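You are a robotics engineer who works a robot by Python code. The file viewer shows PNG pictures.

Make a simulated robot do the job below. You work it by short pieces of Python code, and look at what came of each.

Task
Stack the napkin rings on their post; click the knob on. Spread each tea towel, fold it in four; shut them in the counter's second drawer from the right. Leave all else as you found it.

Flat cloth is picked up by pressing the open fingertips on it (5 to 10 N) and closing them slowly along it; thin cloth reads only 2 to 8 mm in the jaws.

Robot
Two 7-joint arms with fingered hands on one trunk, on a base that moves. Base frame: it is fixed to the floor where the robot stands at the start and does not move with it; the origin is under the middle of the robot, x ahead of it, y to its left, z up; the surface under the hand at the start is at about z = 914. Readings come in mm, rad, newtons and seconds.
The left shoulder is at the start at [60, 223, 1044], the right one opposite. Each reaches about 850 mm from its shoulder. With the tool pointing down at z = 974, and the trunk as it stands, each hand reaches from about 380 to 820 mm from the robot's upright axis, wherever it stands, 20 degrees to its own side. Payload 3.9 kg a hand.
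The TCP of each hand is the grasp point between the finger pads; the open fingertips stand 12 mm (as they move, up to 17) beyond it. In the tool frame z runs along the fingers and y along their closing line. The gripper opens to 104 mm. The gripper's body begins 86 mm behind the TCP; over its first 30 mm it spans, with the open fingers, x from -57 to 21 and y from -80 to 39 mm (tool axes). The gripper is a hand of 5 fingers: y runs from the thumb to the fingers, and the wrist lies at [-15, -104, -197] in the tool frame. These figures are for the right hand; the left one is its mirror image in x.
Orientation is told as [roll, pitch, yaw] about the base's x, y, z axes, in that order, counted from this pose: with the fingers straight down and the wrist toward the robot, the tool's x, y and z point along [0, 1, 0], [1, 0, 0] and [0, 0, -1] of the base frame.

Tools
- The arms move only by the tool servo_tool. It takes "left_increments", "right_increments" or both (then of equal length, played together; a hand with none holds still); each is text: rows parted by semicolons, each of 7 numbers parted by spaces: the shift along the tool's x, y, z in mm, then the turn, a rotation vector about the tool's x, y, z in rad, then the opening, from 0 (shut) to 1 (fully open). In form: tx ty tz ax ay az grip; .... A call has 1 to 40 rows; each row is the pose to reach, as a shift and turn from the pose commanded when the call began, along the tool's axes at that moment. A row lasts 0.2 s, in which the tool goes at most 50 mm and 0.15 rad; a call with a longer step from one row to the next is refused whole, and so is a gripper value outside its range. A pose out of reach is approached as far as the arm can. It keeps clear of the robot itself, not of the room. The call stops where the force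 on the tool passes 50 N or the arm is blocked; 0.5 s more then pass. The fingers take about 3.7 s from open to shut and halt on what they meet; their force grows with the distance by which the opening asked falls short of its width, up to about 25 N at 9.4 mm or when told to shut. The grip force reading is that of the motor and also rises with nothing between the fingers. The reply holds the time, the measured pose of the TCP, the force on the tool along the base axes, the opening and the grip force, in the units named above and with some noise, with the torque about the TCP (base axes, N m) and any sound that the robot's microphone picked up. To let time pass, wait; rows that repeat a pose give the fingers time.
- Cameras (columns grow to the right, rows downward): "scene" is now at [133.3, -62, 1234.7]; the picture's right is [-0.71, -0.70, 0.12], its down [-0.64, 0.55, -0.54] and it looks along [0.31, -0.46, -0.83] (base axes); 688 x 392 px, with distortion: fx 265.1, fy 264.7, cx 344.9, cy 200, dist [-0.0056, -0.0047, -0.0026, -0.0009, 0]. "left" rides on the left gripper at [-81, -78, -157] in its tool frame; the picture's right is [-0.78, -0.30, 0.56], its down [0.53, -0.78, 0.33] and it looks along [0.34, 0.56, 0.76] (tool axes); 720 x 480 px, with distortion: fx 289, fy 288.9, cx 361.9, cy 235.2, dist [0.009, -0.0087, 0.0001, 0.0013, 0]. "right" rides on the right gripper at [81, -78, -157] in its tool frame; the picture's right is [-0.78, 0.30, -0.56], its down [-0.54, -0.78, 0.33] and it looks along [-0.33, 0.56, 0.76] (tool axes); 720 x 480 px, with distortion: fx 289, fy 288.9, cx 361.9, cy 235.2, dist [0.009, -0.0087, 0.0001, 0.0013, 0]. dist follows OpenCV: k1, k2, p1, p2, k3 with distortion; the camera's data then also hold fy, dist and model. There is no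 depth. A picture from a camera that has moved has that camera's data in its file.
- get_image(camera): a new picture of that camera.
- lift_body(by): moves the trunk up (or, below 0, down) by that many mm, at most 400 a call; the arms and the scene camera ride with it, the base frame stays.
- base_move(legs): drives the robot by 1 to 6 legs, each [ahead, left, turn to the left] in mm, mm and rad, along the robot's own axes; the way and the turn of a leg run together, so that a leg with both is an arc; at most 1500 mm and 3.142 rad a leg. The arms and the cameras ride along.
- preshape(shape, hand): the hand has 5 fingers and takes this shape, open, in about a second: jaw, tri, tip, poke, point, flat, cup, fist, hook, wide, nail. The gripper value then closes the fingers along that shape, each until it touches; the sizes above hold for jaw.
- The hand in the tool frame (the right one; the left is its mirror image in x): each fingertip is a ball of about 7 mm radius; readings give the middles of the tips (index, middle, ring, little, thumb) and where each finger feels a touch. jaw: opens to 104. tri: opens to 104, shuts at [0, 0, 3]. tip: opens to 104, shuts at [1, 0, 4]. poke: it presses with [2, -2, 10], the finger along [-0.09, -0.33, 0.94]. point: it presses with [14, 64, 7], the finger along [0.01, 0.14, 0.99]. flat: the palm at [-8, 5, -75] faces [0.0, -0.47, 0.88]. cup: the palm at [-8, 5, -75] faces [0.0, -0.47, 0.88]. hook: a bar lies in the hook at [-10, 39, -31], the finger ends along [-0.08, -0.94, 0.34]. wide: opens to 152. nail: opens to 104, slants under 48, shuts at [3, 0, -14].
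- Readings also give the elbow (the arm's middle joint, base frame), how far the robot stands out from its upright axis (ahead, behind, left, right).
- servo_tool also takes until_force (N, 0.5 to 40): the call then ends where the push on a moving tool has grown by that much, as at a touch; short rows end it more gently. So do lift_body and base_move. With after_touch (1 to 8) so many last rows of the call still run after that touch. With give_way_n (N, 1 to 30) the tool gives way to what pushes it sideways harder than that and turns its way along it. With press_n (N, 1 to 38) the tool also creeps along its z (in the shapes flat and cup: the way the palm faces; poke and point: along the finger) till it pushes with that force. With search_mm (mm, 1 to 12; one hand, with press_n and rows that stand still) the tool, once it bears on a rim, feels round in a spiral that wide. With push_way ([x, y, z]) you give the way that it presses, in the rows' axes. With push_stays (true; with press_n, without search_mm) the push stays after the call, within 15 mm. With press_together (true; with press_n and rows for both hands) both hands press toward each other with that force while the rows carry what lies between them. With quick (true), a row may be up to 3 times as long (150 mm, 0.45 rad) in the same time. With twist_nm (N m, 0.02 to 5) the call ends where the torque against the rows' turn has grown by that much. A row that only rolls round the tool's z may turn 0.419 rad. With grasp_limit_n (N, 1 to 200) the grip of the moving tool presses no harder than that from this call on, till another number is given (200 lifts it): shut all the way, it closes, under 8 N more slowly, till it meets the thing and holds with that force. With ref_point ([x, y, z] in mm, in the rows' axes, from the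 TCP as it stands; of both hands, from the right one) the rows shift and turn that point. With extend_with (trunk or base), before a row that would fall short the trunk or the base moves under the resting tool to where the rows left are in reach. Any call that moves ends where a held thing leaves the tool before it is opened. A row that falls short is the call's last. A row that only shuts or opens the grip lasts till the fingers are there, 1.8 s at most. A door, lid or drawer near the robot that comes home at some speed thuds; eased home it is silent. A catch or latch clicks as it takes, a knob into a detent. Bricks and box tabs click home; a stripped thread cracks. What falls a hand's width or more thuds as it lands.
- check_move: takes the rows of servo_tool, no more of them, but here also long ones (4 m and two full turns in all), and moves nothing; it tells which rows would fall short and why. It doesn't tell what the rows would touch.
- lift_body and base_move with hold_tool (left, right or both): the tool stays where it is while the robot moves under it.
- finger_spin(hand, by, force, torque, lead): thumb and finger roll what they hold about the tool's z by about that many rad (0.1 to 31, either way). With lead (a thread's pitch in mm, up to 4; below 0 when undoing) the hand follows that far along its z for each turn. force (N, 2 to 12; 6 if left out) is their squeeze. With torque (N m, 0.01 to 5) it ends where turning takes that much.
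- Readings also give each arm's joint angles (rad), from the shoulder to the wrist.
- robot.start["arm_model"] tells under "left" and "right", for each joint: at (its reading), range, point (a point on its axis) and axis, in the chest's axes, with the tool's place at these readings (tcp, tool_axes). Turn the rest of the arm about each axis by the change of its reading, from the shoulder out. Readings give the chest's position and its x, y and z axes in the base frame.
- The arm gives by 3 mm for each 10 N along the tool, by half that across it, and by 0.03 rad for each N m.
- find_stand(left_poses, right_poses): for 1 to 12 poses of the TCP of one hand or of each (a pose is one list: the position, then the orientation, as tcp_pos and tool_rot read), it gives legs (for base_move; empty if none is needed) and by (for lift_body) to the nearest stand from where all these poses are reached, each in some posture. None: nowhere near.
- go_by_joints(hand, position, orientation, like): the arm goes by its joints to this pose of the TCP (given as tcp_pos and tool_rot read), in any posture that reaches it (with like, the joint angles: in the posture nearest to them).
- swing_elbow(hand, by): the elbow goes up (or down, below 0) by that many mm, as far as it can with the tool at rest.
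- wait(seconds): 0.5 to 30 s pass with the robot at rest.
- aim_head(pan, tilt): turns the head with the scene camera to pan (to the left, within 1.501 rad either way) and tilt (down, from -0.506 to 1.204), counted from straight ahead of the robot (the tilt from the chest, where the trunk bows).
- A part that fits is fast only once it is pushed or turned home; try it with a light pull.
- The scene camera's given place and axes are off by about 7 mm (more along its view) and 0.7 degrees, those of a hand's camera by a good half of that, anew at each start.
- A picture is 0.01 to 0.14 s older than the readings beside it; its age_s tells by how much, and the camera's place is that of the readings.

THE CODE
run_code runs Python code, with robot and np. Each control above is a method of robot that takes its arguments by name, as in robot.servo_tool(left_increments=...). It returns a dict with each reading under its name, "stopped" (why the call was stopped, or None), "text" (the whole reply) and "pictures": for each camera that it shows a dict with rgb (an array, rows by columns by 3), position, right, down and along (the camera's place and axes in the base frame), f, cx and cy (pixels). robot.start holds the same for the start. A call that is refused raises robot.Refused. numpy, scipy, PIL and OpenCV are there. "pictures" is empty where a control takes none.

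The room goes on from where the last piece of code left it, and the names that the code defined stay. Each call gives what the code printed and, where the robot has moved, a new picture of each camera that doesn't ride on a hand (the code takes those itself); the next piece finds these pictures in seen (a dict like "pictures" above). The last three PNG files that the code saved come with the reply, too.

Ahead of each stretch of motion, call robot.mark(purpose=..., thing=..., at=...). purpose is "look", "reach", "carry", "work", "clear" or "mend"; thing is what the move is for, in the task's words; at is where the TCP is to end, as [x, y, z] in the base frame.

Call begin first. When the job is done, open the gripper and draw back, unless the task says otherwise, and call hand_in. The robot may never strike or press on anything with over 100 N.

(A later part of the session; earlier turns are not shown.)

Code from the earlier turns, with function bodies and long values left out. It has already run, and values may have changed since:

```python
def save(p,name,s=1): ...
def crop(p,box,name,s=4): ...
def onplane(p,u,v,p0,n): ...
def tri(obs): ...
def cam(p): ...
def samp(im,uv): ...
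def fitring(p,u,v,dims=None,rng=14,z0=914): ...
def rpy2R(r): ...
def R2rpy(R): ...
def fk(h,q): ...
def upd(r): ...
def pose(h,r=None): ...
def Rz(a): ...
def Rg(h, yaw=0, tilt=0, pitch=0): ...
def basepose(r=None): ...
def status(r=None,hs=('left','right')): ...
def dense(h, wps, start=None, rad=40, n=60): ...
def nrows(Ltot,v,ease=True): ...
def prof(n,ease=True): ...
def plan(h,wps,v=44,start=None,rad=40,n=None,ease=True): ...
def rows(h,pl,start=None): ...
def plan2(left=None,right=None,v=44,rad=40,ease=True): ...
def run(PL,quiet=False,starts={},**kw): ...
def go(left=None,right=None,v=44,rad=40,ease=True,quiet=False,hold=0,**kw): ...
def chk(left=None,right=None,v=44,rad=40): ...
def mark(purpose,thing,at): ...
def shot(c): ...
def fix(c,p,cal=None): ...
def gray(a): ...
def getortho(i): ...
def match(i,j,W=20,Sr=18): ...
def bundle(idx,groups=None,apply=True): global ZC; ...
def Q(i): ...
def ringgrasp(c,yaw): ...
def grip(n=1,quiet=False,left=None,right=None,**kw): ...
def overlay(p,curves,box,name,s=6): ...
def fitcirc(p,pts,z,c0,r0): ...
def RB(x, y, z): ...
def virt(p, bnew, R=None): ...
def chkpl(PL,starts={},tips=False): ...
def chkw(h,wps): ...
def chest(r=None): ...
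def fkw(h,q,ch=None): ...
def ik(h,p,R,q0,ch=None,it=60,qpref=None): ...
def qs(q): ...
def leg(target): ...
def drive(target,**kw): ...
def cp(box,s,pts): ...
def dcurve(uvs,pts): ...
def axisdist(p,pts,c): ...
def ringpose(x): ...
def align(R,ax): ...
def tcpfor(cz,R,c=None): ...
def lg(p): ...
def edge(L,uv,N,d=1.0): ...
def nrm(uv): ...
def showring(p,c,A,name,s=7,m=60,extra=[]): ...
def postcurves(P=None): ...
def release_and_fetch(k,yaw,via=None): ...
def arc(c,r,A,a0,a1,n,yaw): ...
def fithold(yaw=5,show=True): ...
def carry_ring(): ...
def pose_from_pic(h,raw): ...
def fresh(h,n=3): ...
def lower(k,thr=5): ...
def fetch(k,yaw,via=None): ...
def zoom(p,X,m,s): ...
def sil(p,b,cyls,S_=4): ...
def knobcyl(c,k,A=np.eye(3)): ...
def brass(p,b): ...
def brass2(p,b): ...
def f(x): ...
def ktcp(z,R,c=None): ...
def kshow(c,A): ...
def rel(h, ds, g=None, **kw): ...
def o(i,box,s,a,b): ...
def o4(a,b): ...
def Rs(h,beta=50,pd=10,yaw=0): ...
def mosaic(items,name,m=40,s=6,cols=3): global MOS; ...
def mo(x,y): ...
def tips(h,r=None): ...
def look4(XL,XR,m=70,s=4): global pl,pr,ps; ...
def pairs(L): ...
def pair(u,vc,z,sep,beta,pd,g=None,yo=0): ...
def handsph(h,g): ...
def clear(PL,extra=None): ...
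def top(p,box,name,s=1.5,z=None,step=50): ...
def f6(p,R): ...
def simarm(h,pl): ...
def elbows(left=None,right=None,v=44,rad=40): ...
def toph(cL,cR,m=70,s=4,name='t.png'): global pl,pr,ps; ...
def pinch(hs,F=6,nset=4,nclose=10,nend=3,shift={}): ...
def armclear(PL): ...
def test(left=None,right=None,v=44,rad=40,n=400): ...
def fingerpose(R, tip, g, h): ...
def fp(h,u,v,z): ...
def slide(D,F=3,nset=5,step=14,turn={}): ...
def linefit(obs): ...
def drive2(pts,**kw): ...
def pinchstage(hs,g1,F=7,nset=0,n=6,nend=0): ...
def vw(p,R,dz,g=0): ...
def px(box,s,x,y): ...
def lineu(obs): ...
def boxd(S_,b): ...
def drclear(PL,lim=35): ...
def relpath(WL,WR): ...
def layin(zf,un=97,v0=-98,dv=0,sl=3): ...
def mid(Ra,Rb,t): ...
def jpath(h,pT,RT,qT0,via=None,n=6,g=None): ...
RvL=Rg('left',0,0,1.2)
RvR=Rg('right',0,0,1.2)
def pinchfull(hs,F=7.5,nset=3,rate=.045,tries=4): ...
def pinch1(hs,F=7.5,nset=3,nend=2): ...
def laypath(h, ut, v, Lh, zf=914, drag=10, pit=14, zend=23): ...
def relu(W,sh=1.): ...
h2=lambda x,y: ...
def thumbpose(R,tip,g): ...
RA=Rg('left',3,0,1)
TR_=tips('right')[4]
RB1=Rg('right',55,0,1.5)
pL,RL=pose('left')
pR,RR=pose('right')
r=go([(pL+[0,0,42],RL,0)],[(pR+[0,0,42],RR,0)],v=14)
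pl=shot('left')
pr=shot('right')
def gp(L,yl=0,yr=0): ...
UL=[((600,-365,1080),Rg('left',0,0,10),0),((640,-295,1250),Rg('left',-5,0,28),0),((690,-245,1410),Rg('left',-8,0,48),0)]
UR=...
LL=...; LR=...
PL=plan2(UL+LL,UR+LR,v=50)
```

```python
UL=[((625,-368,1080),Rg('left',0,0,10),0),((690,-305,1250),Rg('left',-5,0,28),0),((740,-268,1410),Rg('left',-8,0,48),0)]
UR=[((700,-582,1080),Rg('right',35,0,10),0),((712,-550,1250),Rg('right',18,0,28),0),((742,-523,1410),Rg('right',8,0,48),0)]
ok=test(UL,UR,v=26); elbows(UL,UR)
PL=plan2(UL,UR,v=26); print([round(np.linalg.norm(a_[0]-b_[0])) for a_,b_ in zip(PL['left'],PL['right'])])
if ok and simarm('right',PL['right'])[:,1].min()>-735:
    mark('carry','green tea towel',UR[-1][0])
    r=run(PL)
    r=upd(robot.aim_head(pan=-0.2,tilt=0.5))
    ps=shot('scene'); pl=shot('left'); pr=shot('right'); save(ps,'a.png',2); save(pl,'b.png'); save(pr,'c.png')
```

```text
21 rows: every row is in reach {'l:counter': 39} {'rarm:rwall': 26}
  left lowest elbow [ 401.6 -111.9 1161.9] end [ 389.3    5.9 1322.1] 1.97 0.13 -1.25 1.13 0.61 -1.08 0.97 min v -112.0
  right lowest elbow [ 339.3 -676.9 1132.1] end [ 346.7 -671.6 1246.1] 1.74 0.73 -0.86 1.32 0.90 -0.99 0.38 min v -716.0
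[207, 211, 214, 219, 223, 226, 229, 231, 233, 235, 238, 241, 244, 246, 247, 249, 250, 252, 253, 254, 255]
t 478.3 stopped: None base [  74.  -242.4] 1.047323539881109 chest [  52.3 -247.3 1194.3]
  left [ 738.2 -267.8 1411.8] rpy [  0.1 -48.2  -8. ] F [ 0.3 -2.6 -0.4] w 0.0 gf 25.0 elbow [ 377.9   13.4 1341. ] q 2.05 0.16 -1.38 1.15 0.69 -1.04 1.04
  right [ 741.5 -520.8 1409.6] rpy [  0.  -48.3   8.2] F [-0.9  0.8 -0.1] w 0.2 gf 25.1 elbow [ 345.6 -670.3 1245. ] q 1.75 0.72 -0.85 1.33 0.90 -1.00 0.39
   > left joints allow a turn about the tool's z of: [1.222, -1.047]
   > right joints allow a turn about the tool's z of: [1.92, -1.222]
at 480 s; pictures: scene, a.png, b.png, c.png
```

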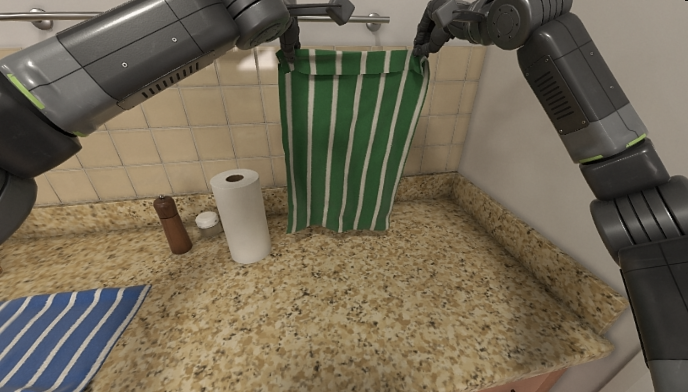

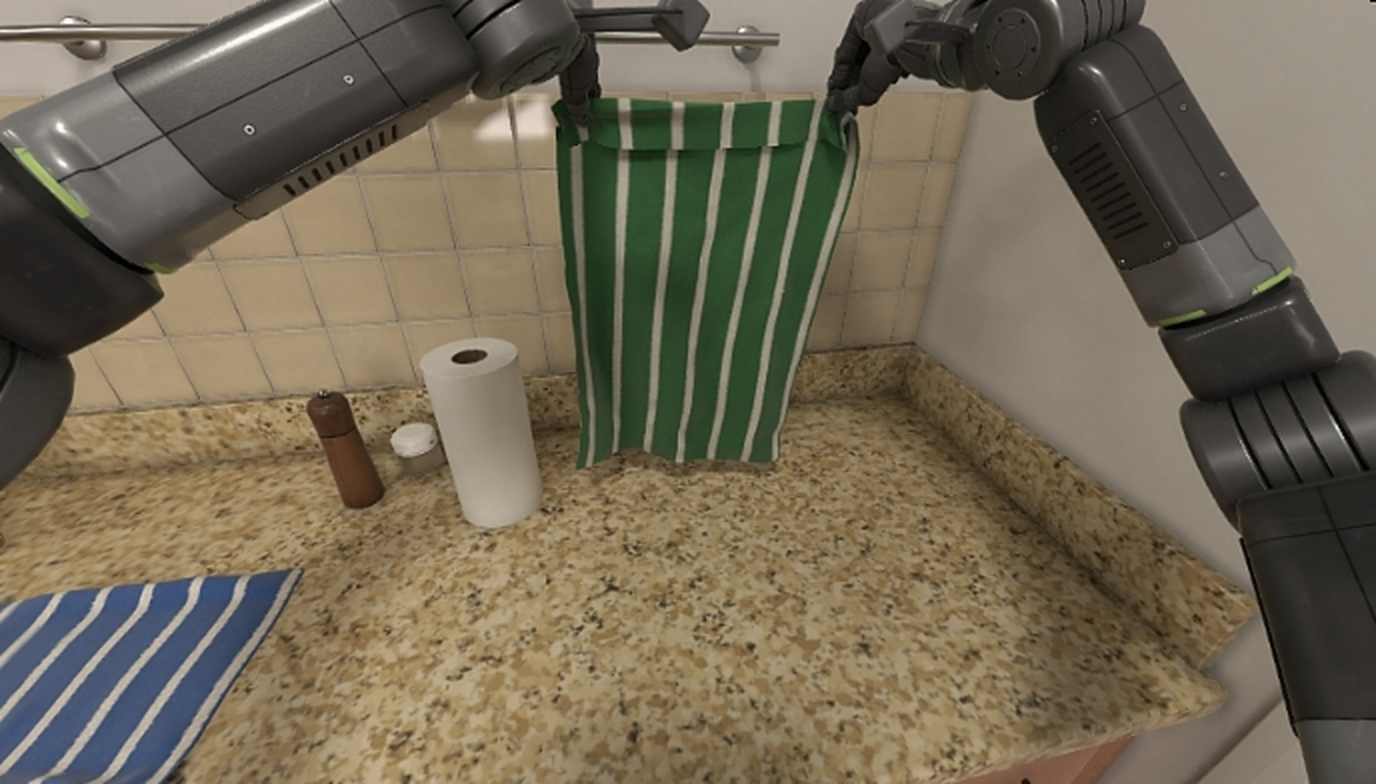

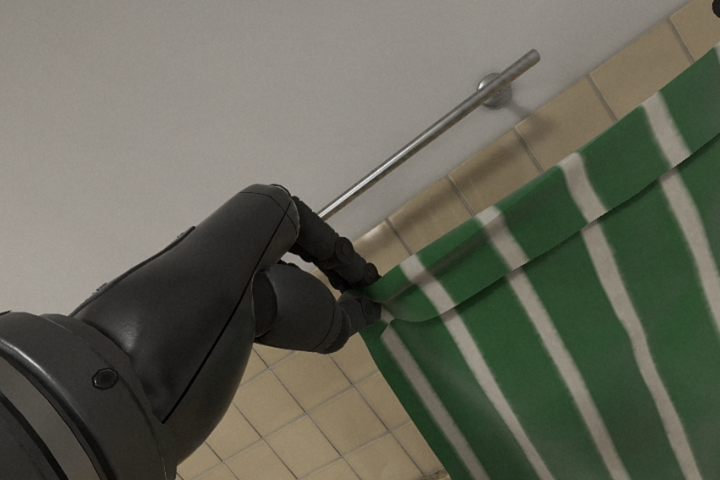

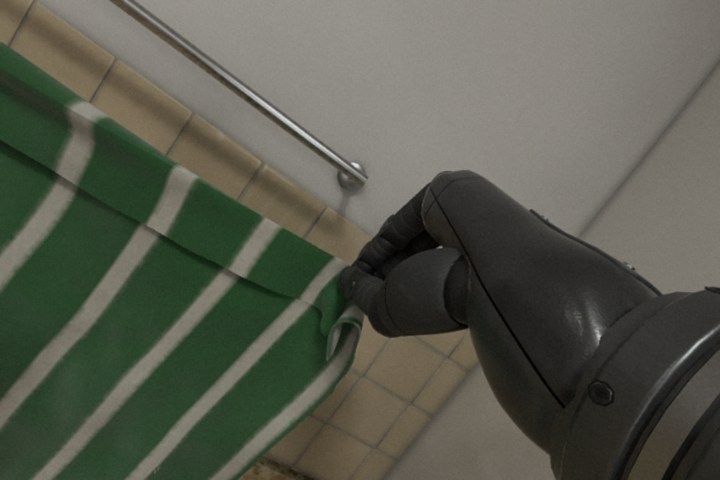

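```python
mark('carry','green tea towel',(733,-470,1410))
r=drive((66,-188,0))
for h in('left','right'): fresh(h,2)
ps=shot('scene'); 
pL,RL=pose('left'); pR,RR=pose('right'); uu=(pL[0]+pR[0])/2
LL,LR=gp([(820,-352,1395,253,56,0),(866,-352,1368,253,60,0),(858,-352,1338,253,58,0),(640,-352,1122,253,35,0),(500,-352,998,253,14,0),(440,-352,975,253,6,0)],-8,4)
test(LL,LR,v=28); elbows(LL,LR); save(ps,'a.png',2)
```

```text
t 482.2 stopped: None base [  64.5 -192.4] -0.04129627086745289 chest [  43.8 -191.  1194.3]
  left [ 728.9 -223.8 1410.4] rpy [  0.  -48.1  -9. ] F [-0.1 -2.1 -0.1] w 0.0 gf 24.8 elbow [ 374.2   64.4 1340. ] q 2.05 0.16 -1.38 1.15 0.69 -1.05 1.04
  right [ 728.1 -476.2 1409.1] rpy [ -0.1 -48.2   7.3] F [-0.5  0.7 -0.1] w 0.2 gf 24.5 elbow [ 330.4 -619.5 1245. ] q 1.75 0.73 -0.86 1.33 0.90 -1.00 0.39
28 rows: every row is in reach {'l:rail': 40, 'r:rail': 40} {'rarm:rwall': 6}
  left lowest elbow [ 402.2   97.7 1148.5] end [ 402.2   97.7 1148.5] 1.46 0.26 -1.57 2.17 0.69 -1.75 1.69 min v -41.0
  right lowest elbow [ 230.8 -695.8 1124.2] end [ 124.4 -736.2 1168.3] 0.82 1.47 -0.91 2.44 0.81 -1.11 1.04 min v -736.0
at 483 s; pictures: scene, a.png
```

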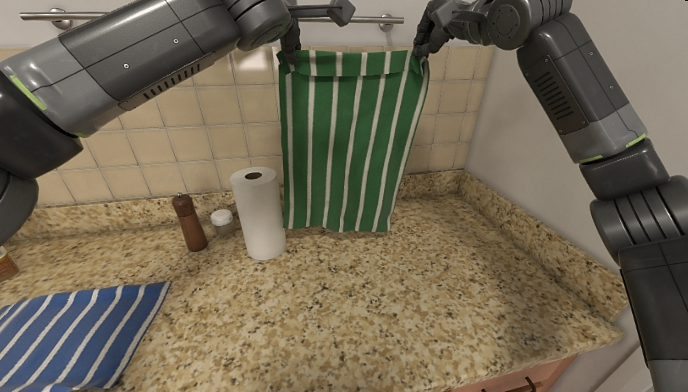

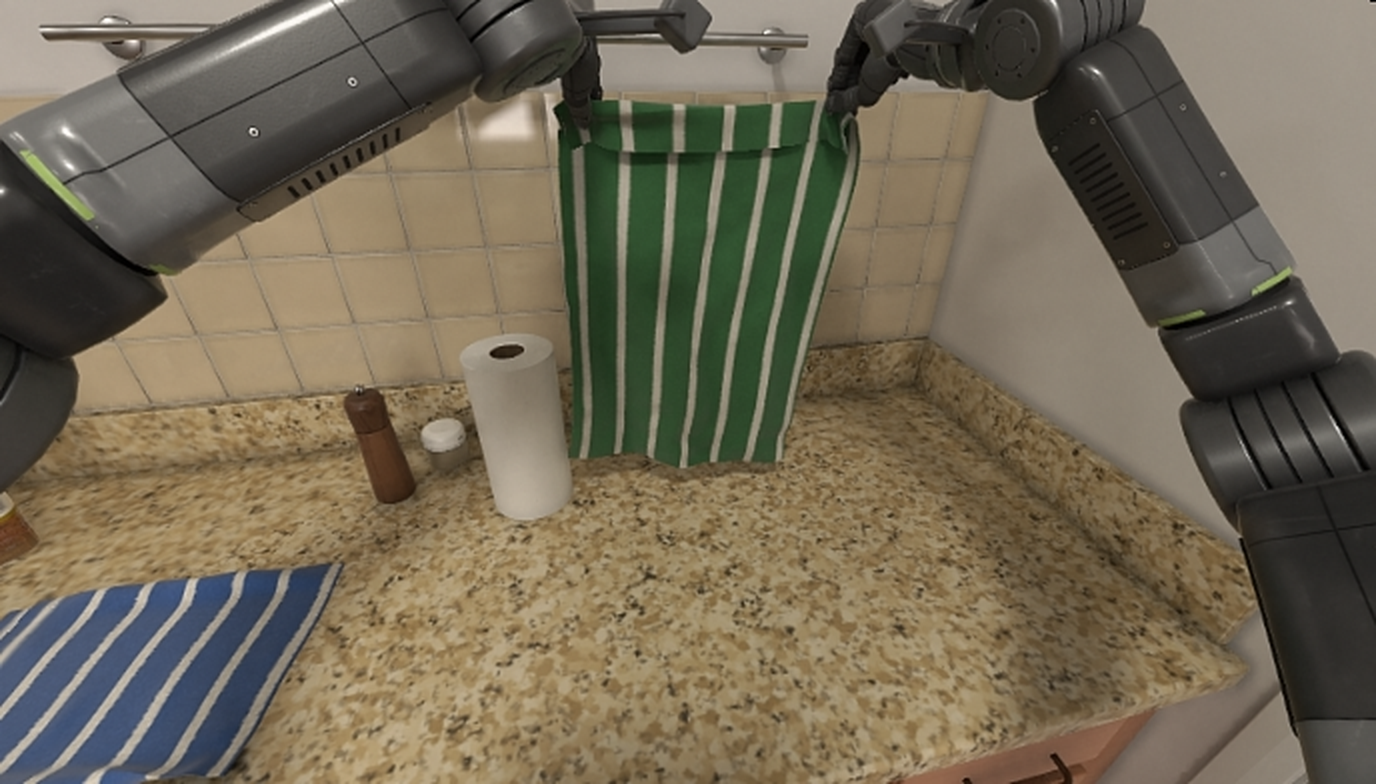

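```python
B_=[onplane(ps,x/2,y/2,np.array([733.,0,0]),np.array([1.,0,0])).round(0) for x,y in[(570,458),(684,467),(783,462),(680,153),(680,104)]]; print(B_)
Lh=1410-np.mean([b_[2] for b_ in B_[:3]]); print(Lh)
zt=914+Lh
LL,LR=gp([(815,-354,zt+45,253,56,0),(868,-354,zt+22,253,60,0),(860,-354,zt-10,253,58,0),(645,-353,zt-222,253,35,0),(520,-352,1012,253,16,0),(448,-352,978,253,6,0)],-8,4)
if 405<Lh<470 and test(LL,LR,v=26):
    mark('work','green tea towel',LR[-1][0])
    r=go(LL,LR,v=26)
    r=upd(robot.aim_head(pan=-0.2,tilt=0.85))
    ps=shot('scene'); pl=shot('left'); pr=shot('right'); top(ps,(320,940,-600,-100),'a.png',s=1.5); save(pl,'b.png'); save(pr,'c.png')
```

```text
[array([ 733., -170., 1008.]), array([ 733., -321.,  970.]), array([ 733., -467.,  957.]), array([ 733., -318., 1367.]), array([ 733., -318., 1410.])]
431.66666666666663
30 rows: every row is in reach {'l:rail': 37, 'r:rail': 38} {'rarm:rwall': 7}
t 491.7 stopped: None base [  64.5 -192.7] -0.04129627086745289 chest [  42.  -191.8 1193.3]
  left [ 447.8 -224.2  977.8] rpy [ 0.2 -6.3 -8. ] F [ 0.4 -2.9  0.2] w 0.0 gf 25.6 elbow [ 400.4  102.5 1152. ] q 1.47 0.28 -1.57 2.17 0.70 -1.73 1.67
  right [ 448.9 -479.   976.9] rpy [ 0.2 -6.5  3.8] F [-0.3  2.1  0.7] w 0.2 gf 24.9 elbow [ 131.2 -735.1 1159. ] q 0.81 1.43 -0.87 2.42 0.82 -1.13 1.02
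   > left joints allow a turn about the tool's z of: [4.363, -1.396]
   > right joints allow a turn about the tool's z of: [1.745, -4.014]
at 493 s; pictures: scene, a.png, b.png, c.png
```

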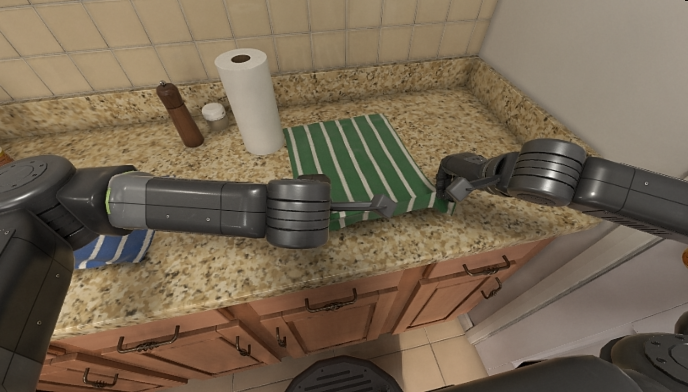

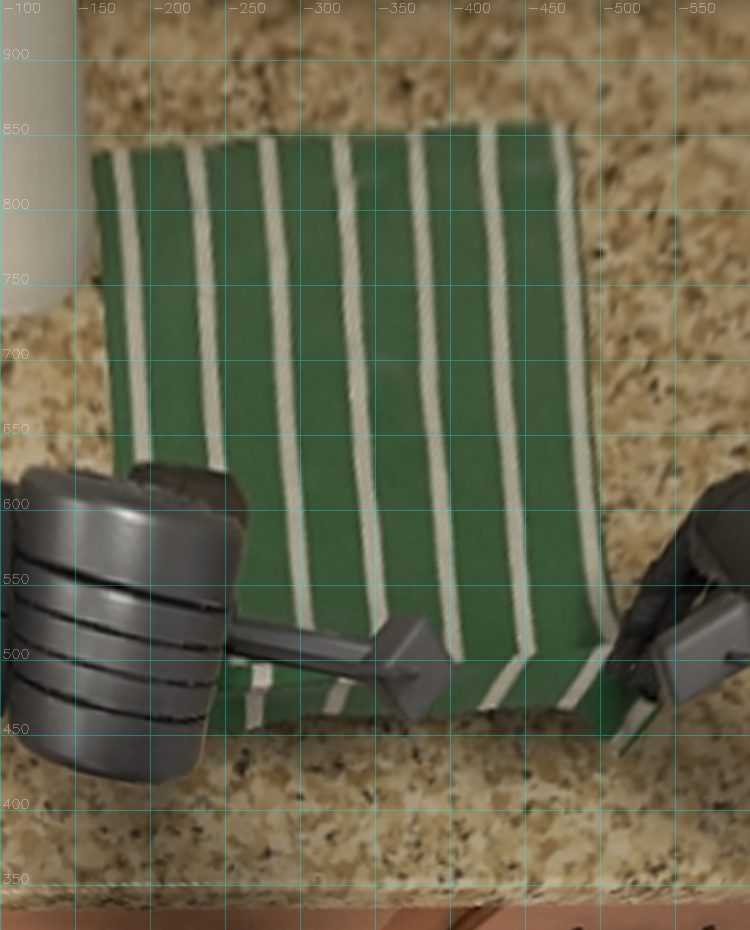

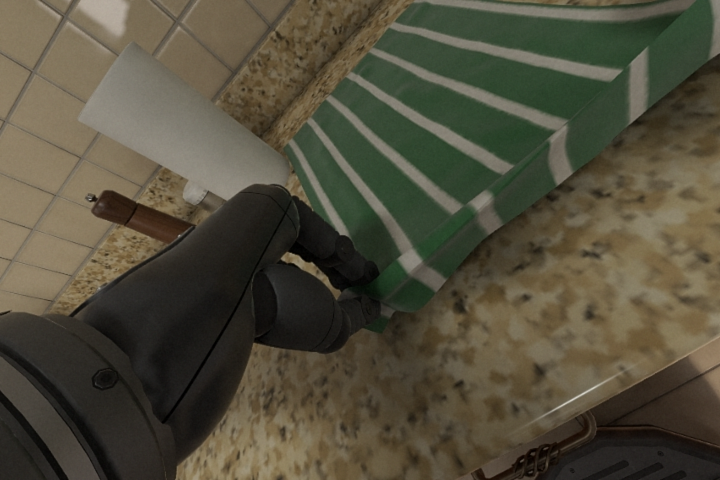

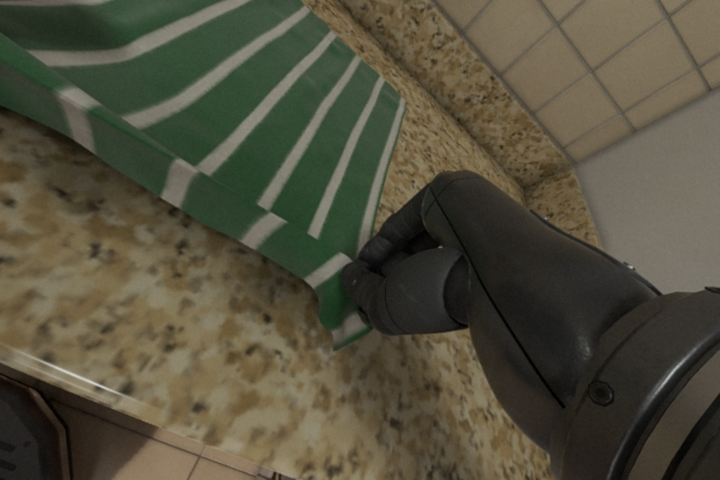

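```python
for k,a_,b_ in[('s3 edge',(495,231),(90,151)),('s4 edge',(564,179),(171,203)),('s5 edge',(636,120),(247,246)),('s3 top',(481,200),(72,90)),('s4 top',(560,128),(184,163)),('s5 top',(641,56),(275,217))]:
    print(k,tri([(pl,*a_),(pr,*b_)]))
crop(pl,(340,20,720,350),'b.png',3); crop(pr,(0,40,400,370),'c.png',3)
```

```text
s3 edge (array([ 445.6, -313.2,  941.3]), [0.2, 0.2])
s4 edge (array([ 443.8, -361.8,  944.9]), [0.1, 0.1])
s5 edge (array([ 448.1, -411. ,  942.2]), [0.3, 0.3])
s3 top (array([ 439. , -314.5,  989.4]), [0.8, 0.8])
s4 top (array([ 442.7, -364.2,  988.7]), [0.3, 0.3])
s5 top (array([ 450.5, -413.5,  983.4]), [0.2, 0.2])
at 493 s; pictures: b.png, c.png
```

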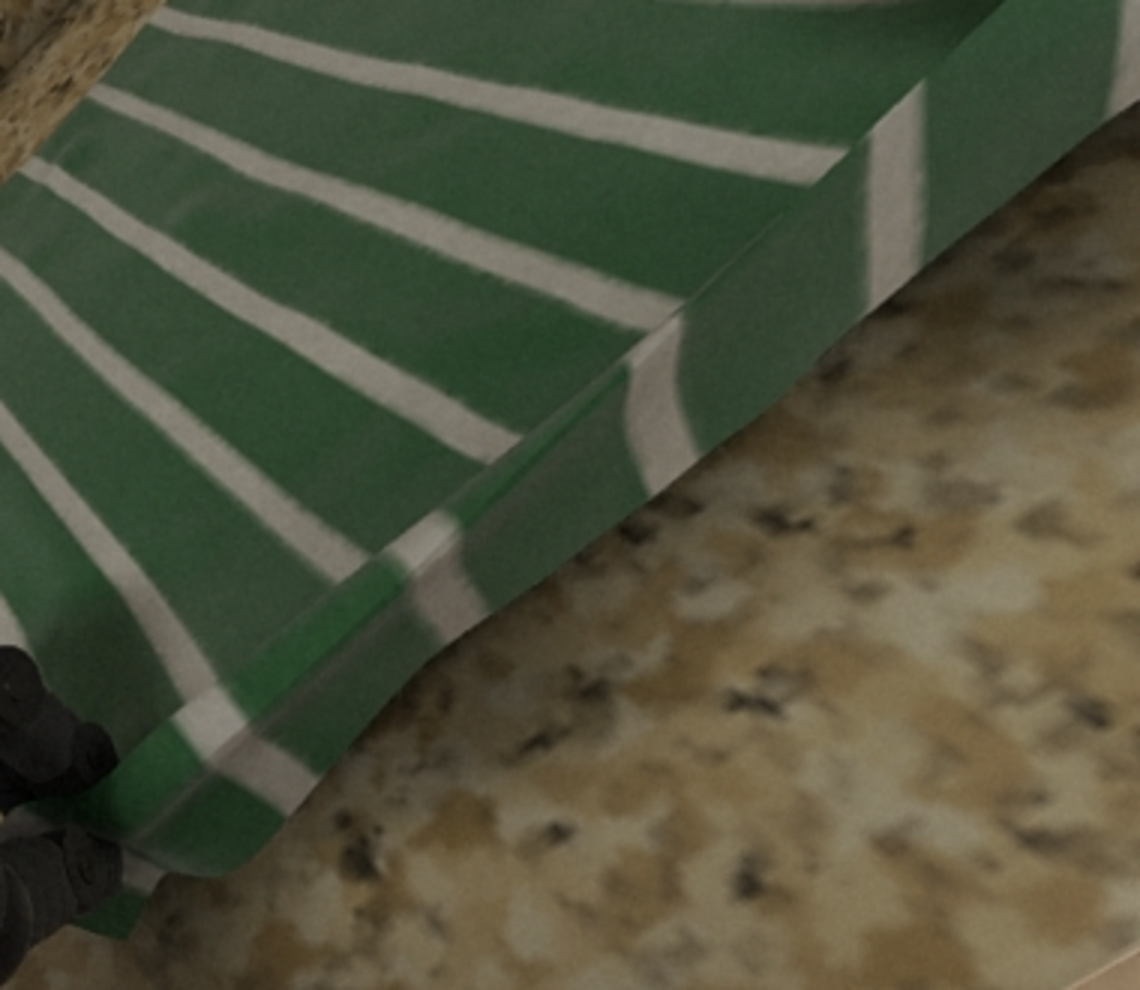

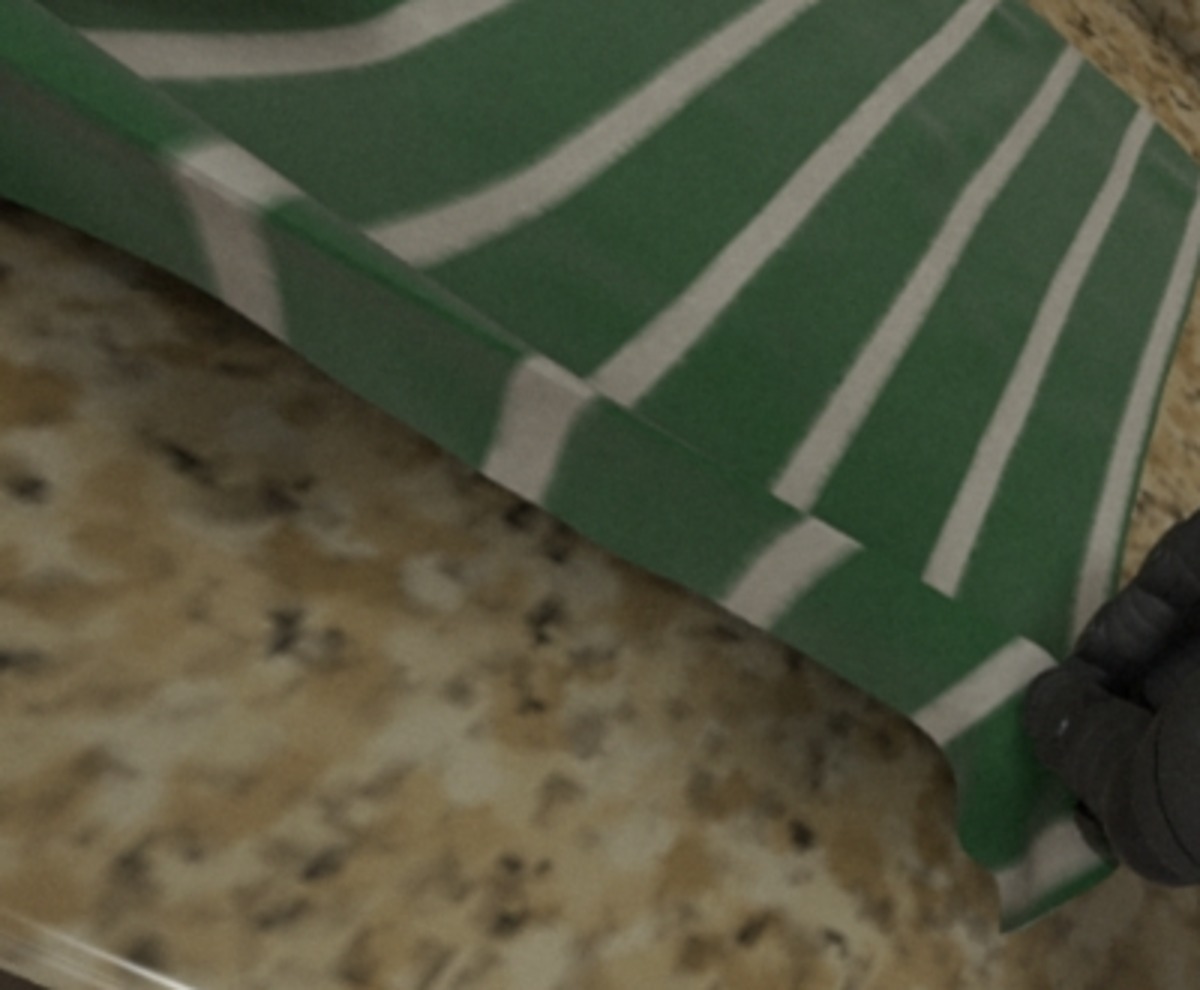

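```python
for h in('left','right'): fresh(h,2)
K_=[(443,-352,970,250,3,0),(436,-352,961,247,0,0),(433,-352,955,245,-3,0),(437,-352,949,245,-4,0),(443,-352,943,245,-4,0),(448,-352,937,245,-4,0),(449,-352,933,245,-4,0)]
LL,LR=gp(K_,-6,2)
PL={'left':[(np.array(a_,float),b_,g) for a_,b_,g in LL],'right':[(np.array(a_,float),b_,g) for a_,b_,g in LR]}
t_=chkpl(PL); print(t_[:400])
if 'short' not in t_:
    mark('work','green tea towel',LR[-1][0])
    r=run(PL)
    ps=shot('scene'); pl=shot('left'); pr=shot('right'); top(ps,(320,940,-600,-100),'a.png',s=1.5); crop(pl,(300,20,720,400),'b.png',2); crop(pr,(0,20,420,400),'c.png',2)
```

```text
every row is in reach
t 494.8 stopped: None base [  64.5 -192.7] -0.04129627086745289 chest [  42.  -191.7 1194.7]
  left [ 449.7 -229.2  933.3] rpy [-0.1  4.  -5.9] F [0.1 0.2 0.4] w 0.0 gf 24.8 elbow [ 396.5   98.2 1126. ] q 1.38 0.26 -1.56 2.02 0.79 -1.66 1.61
  right [ 449.1 -475.   933.2] rpy [-0.2  4.1  2.2] F [0.1 0.  1. ] w 0.2 gf 24.9 elbow [ 165.4 -723.9 1131. ] q 0.85 1.29 -0.96 2.30 0.89 -1.27 0.96
   > left joints allow a turn about the tool's z of: [4.189, -1.571]
   > right joints allow a turn about the tool's z of: [1.92, -3.84]
at 495 s; pictures: scene, a.png, b.png, c.png
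```

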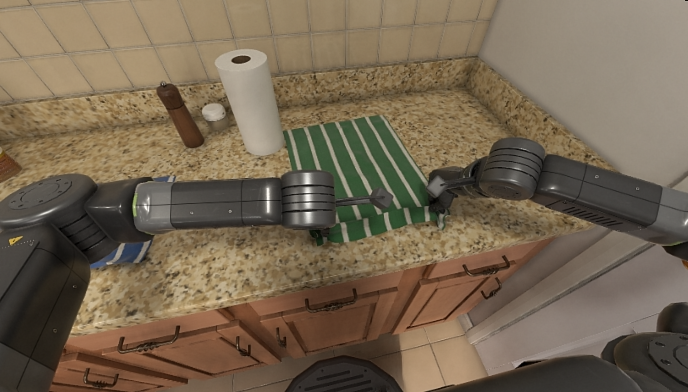

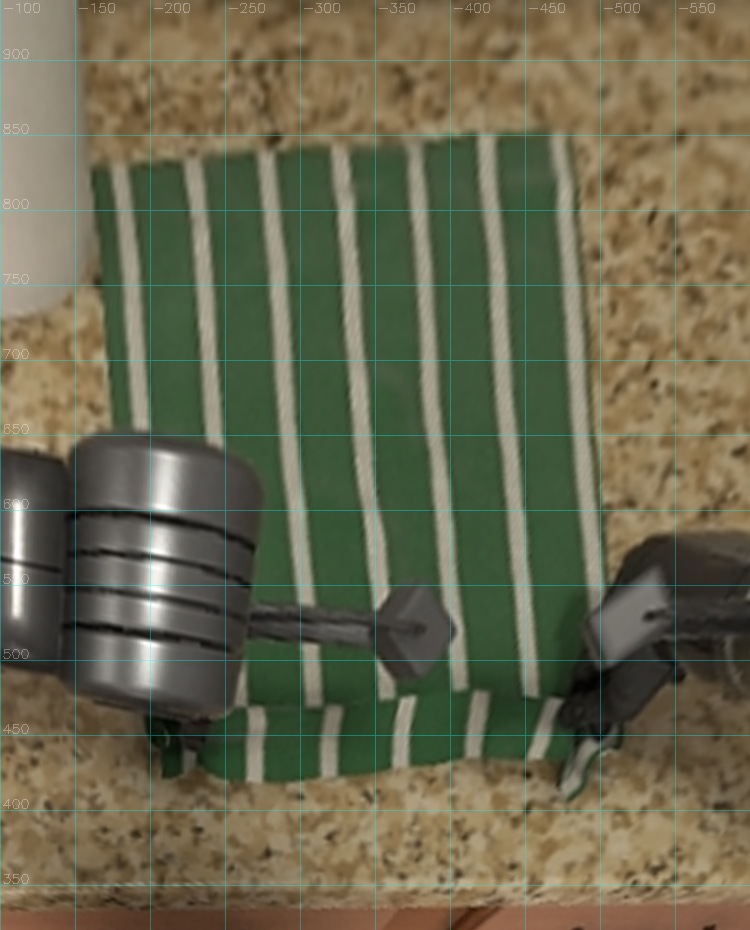

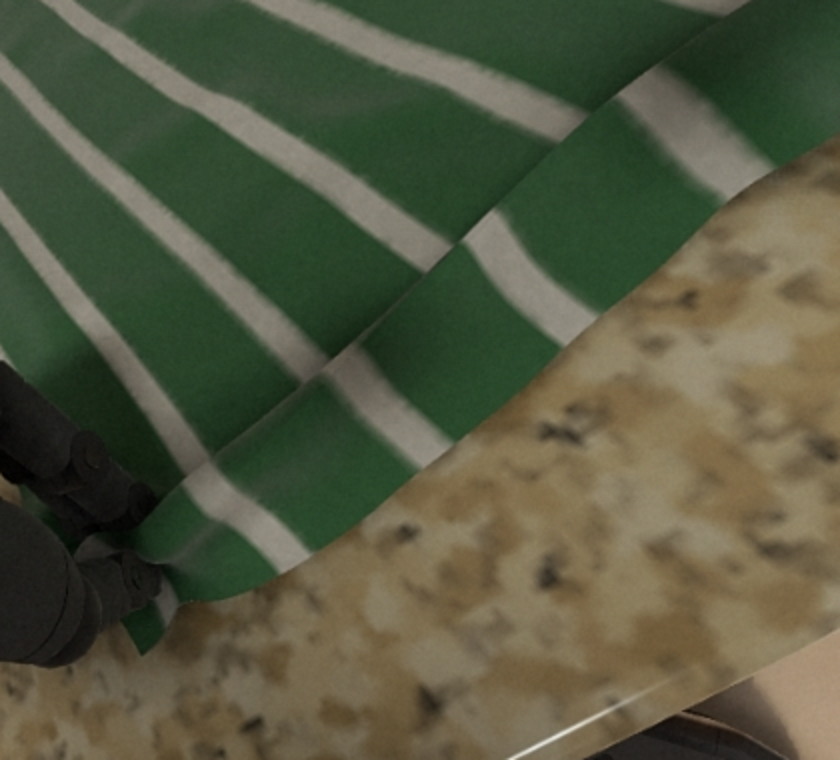

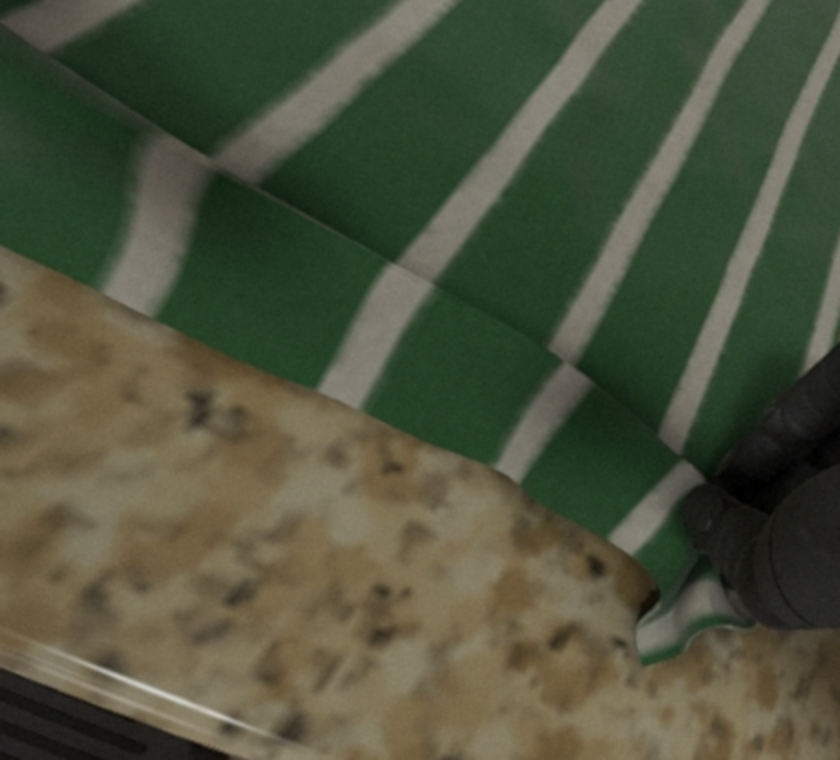

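```python
for h in('left','right'): fresh(h,2)
RL5=Rg('left',-4,0,5); RR5=Rg('right',2,0,5)
pL,RL=pose('left'); pR,RR=pose('right')
PL={'left':[(np.array([447,-228,931.]),mid(RL,RL5,.5),0),(np.array([444,-227,928.5]),RL5,0)],'right':[(np.array([449,-476,931.]),mid(RR,RR5,.5),0),(np.array([449,-477,928.5]),RR5,0)]}
n=13; P2={'left':[],'right':[]}
for i in range(n+1):
    f_=i/n; g=.75*f_
    P2['left'].append((np.array([444-35*f_,-227+5*f_,928.5]),RL5,g)); P2['right'].append((np.array([449-2*f_,-477-6*f_,928.5]),RR5,g))
t_=chkpl({h:PL[h]+P2[h] for h in PL}); print(t_[:400])
if 'short' not in t_:
    mark('work','green tea towel',P2['right'][-1][0])
    r=run(PL,quiet=True); print(r['stopped'])
    for h in('left','right'): fresh(h,1)
    # rows without any turn, from the pose as it stands
    for h in P2:
        p_,R_=pose(h); P2[h]=[(p_+x[0]-P2[h][0][0],R_,x[2]) for x in P2[h]]
    r=run(P2,press_n=3.5)
    for h in('left','right'): print(tips(h)[[0,1,4]].round(1))
    ps=shot('scene'); pl=shot('left'); pr=shot('right'); top(ps,(320,940,-600,-100),'a.png',s=1.5); save(pl,'b.png'); save(pr,'c.png')
```

```text
every row is in reach
None
t 500.0 stopped: None base [  64.5 -192.7] -0.04129627086745289 chest [  41.3 -191.6 1194.7]
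  left [ 407.7 -222.   929.2] rpy [-0.1 -4.4 -4.1] F [ 0.7 -0.6  4.4] w 80.2 gf 0.0 elbow [ 394.2   88.1 1109. ] q 1.33 0.23 -1.64 2.21 0.59 -1.83 1.80
  right [ 446.3 -482.2  930.4] rpy [-0.  -4.7  2.3] F [-0.2  0.2  3.5] w 80.8 gf 0.1 elbow [ 134.7 -733.  1147. ] q 0.74 1.40 -0.97 2.38 0.67 -1.09 1.09
   > left joints allow a turn about the tool's z of: [4.712, -1.047]
   > right joints allow a turn about the tool's z of: [1.745, -4.014]
[[ 453.3 -234.7  928.5]
 [ 454.2 -217.3  928.7]
 [ 357.  -219.2  922.7]]
[[ 490.7 -470.8  930.4]
 [ 492.2 -489.   930.2]
 [ 394.  -484.6  924. ]]
at 500 s; pictures: scene, a.png, b.png, c.png
```

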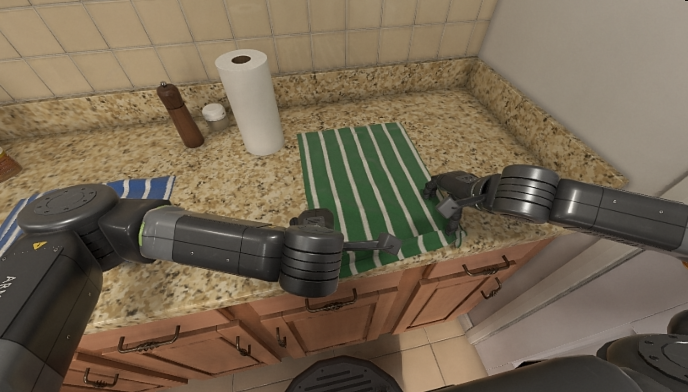

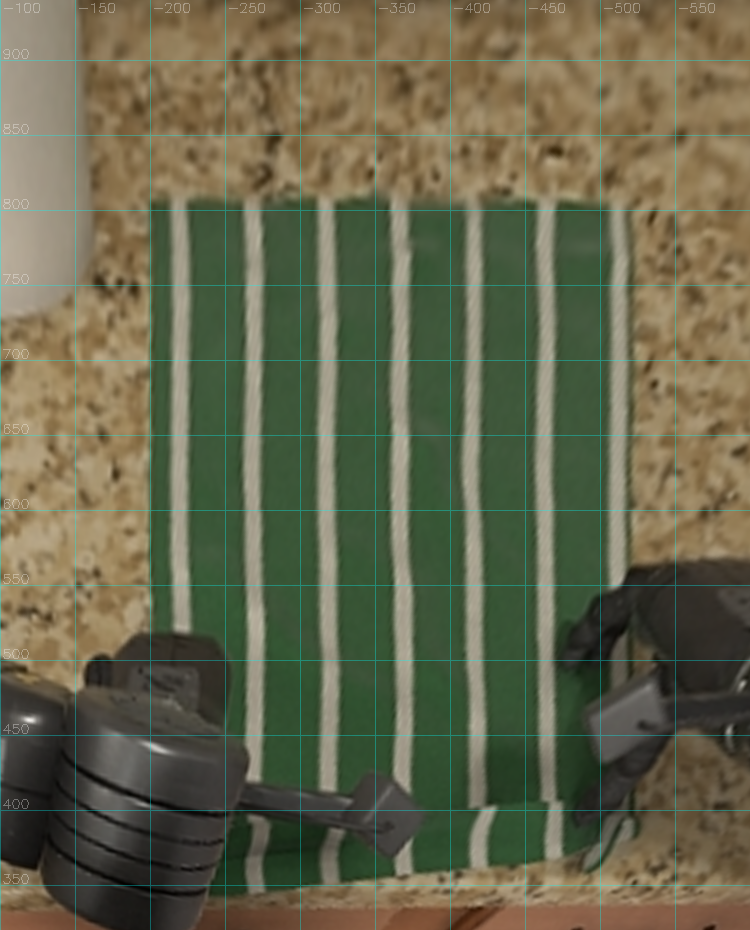

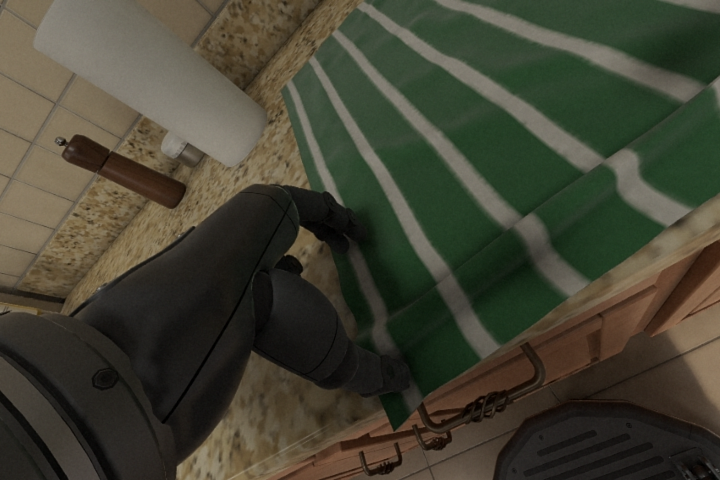

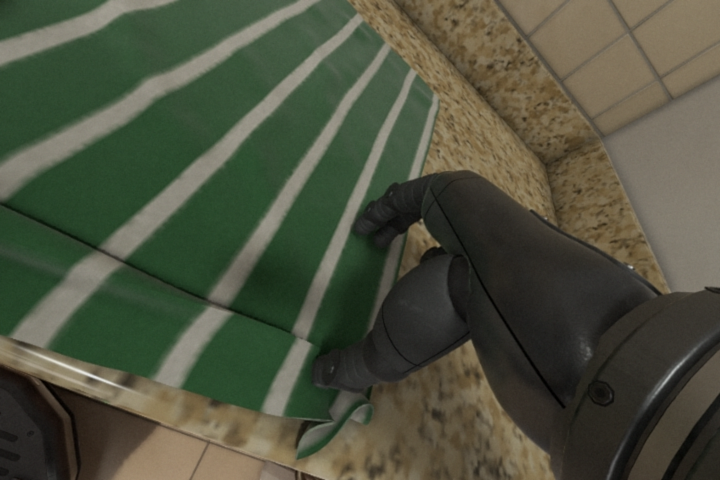

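```python
for h in('left','right'): fresh(h,2)
pL,RL=pose('left'); pR,RR=pose('right')
WL=[(pL+[3,0,30],RL,.78),((560,-232,975),RvL,.8)]; WR=[(pR+[3,0,30],RR,.78),((560,-488,975),RvR,.8)]
if test(WL,WR,v=30):
    mark('clear','green tea towel',WR[-1][0])
    r=go(WL,WR,v=30,rad=25)
    ps=shot('scene'); pl=shot('left'); pr=shot('right'); top(ps,(300,880,-580,-140),'a.png',s=1.8); crop(ps,(260,100,520,300),'b.png',4)
```

```text
8 rows: every row is in reach {'l:counter': 2, 'r:counter': 3} {'rarm:rwall': 9}
t 502.6 stopped: None base [  64.5 -192.7] -0.04129627086745289 chest [  42.9 -191.7 1195.1]
  left [ 561.3 -231.6  974.8] rpy [ 0.3 -1.8  0.2] F [-0.4 -0.1  0.3] w 82.8 gf 0.0 elbow [ 404.9   84.  1161. ] q 1.49 0.22 -1.52 1.71 0.80 -1.55 1.48
  right [ 561.2 -488.4  974.1] rpy [ 0.4 -1.6 -0.1] F [-0.6 -0.5  0.3] w 83.6 gf 0.1 elbow [ 223.9 -696.1 1110. ] q 0.99 1.09 -0.91 1.98 0.90 -1.29 0.79
   > left joints allow a turn about the tool's z of: [2.793, -1.92]
   > right joints allow a turn about the tool's z of: [2.269, -3.491]
at 503 s; pictures: scene, a.png, b.png
```

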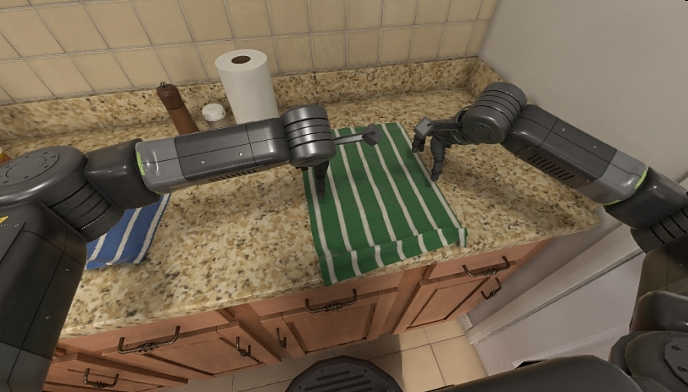

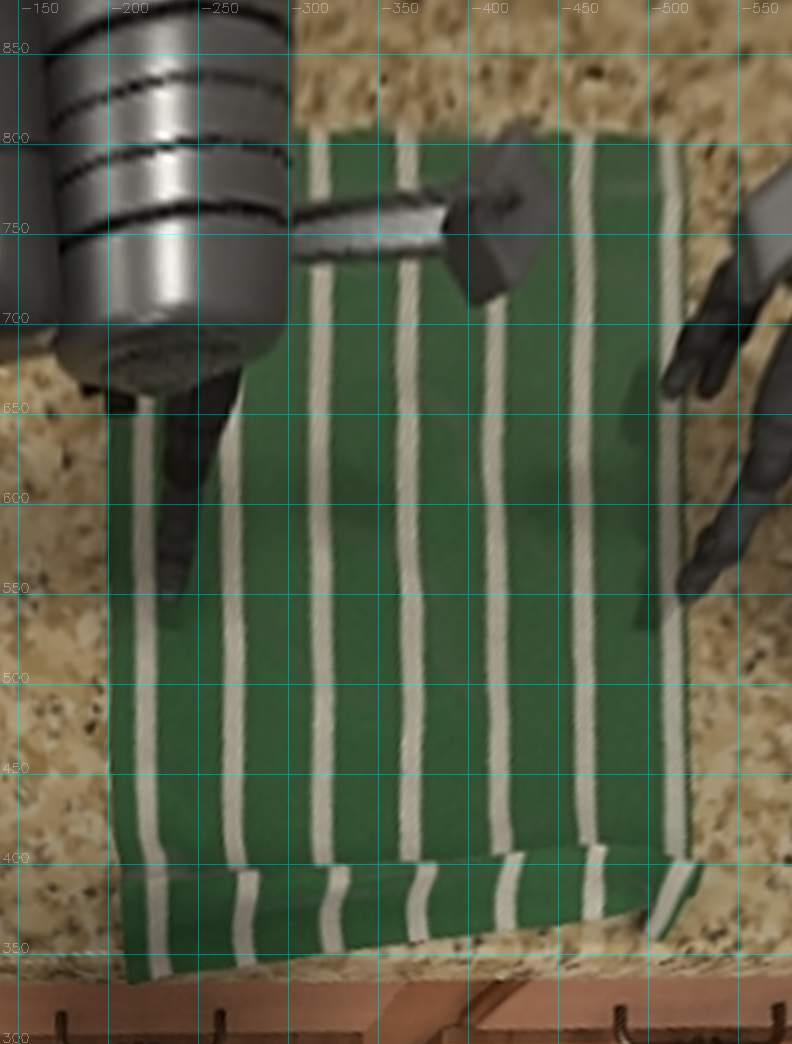

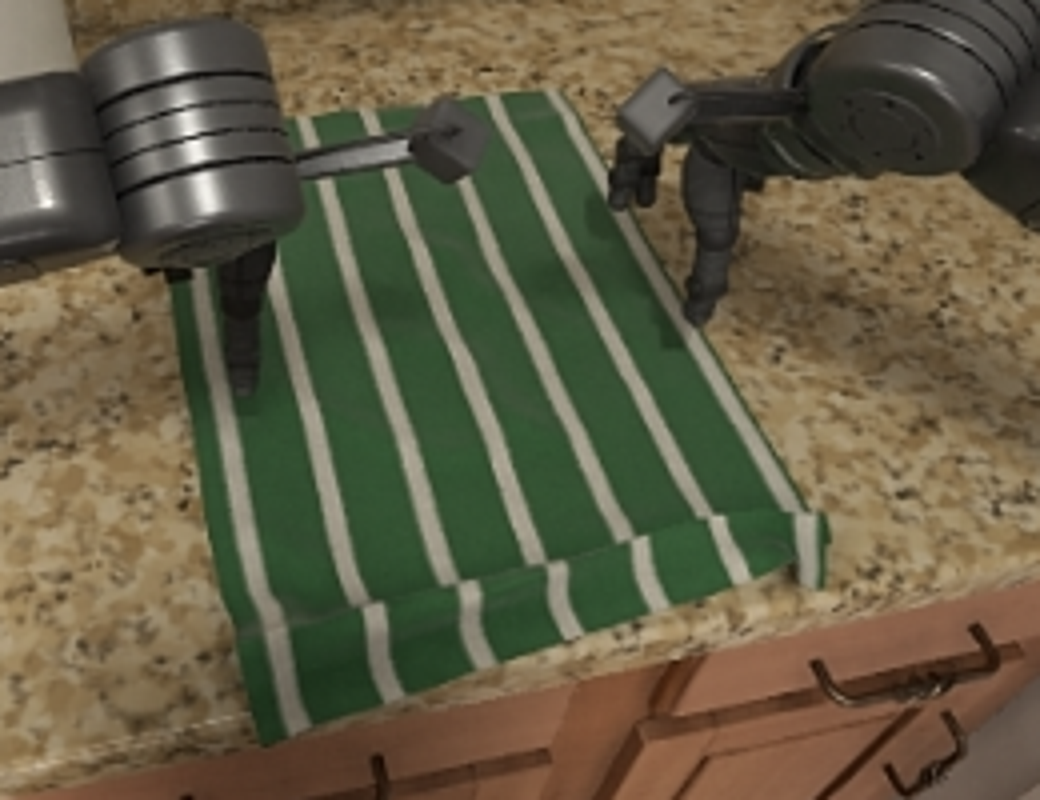

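```python
for h in('left','right'): fresh(h,1)
mark('mend','green tea towel',(505,-486,926))
r=go([((570,-234,930),RvL,.92)],[((570,-486,930),RvR,.92)],v=18,quiet=True)
for h in('left','right'): fresh(h,1)
r=slide({'left':np.array([-62,0,0.]),'right':np.array([-68,0,0.])},F=4,nset=4,step=12)
ps=shot('scene'); top(ps,(300,880,-580,-140),'a.png',s=1.8); crop(ps,(260,100,520,320),'b.png',4)
```

```text
t 506.6 stopped: None base [  64.5 -192.7] -0.04129627086745289 chest [  41.9 -191.5 1194.8]
  left [ 508.1 -234.1  925.3] rpy [-0.1 -1.   0.2] F [ 1.3 -0.   5.6] w 94.0 gf 0.1 elbow [ 399.2   85.4 1127. ] q 1.39 0.22 -1.59 1.85 0.69 -1.61 1.63
  right [ 501.5 -486.4  925.8] rpy [ 0.  -1.3 -0.2] F [ 0.4 -0.3  3.2] w 96.4 gf 0.0 elbow [ 179.3 -714.5 1111. ] q 0.81 1.21 -0.92 2.17 0.78 -1.20 0.94
   > left joints allow a turn about the tool's z of: [4.014, -1.745]
   > right joints allow a turn about the tool's z of: [2.094, -3.665]
at 507 s; pictures: scene, a.png, b.png
```

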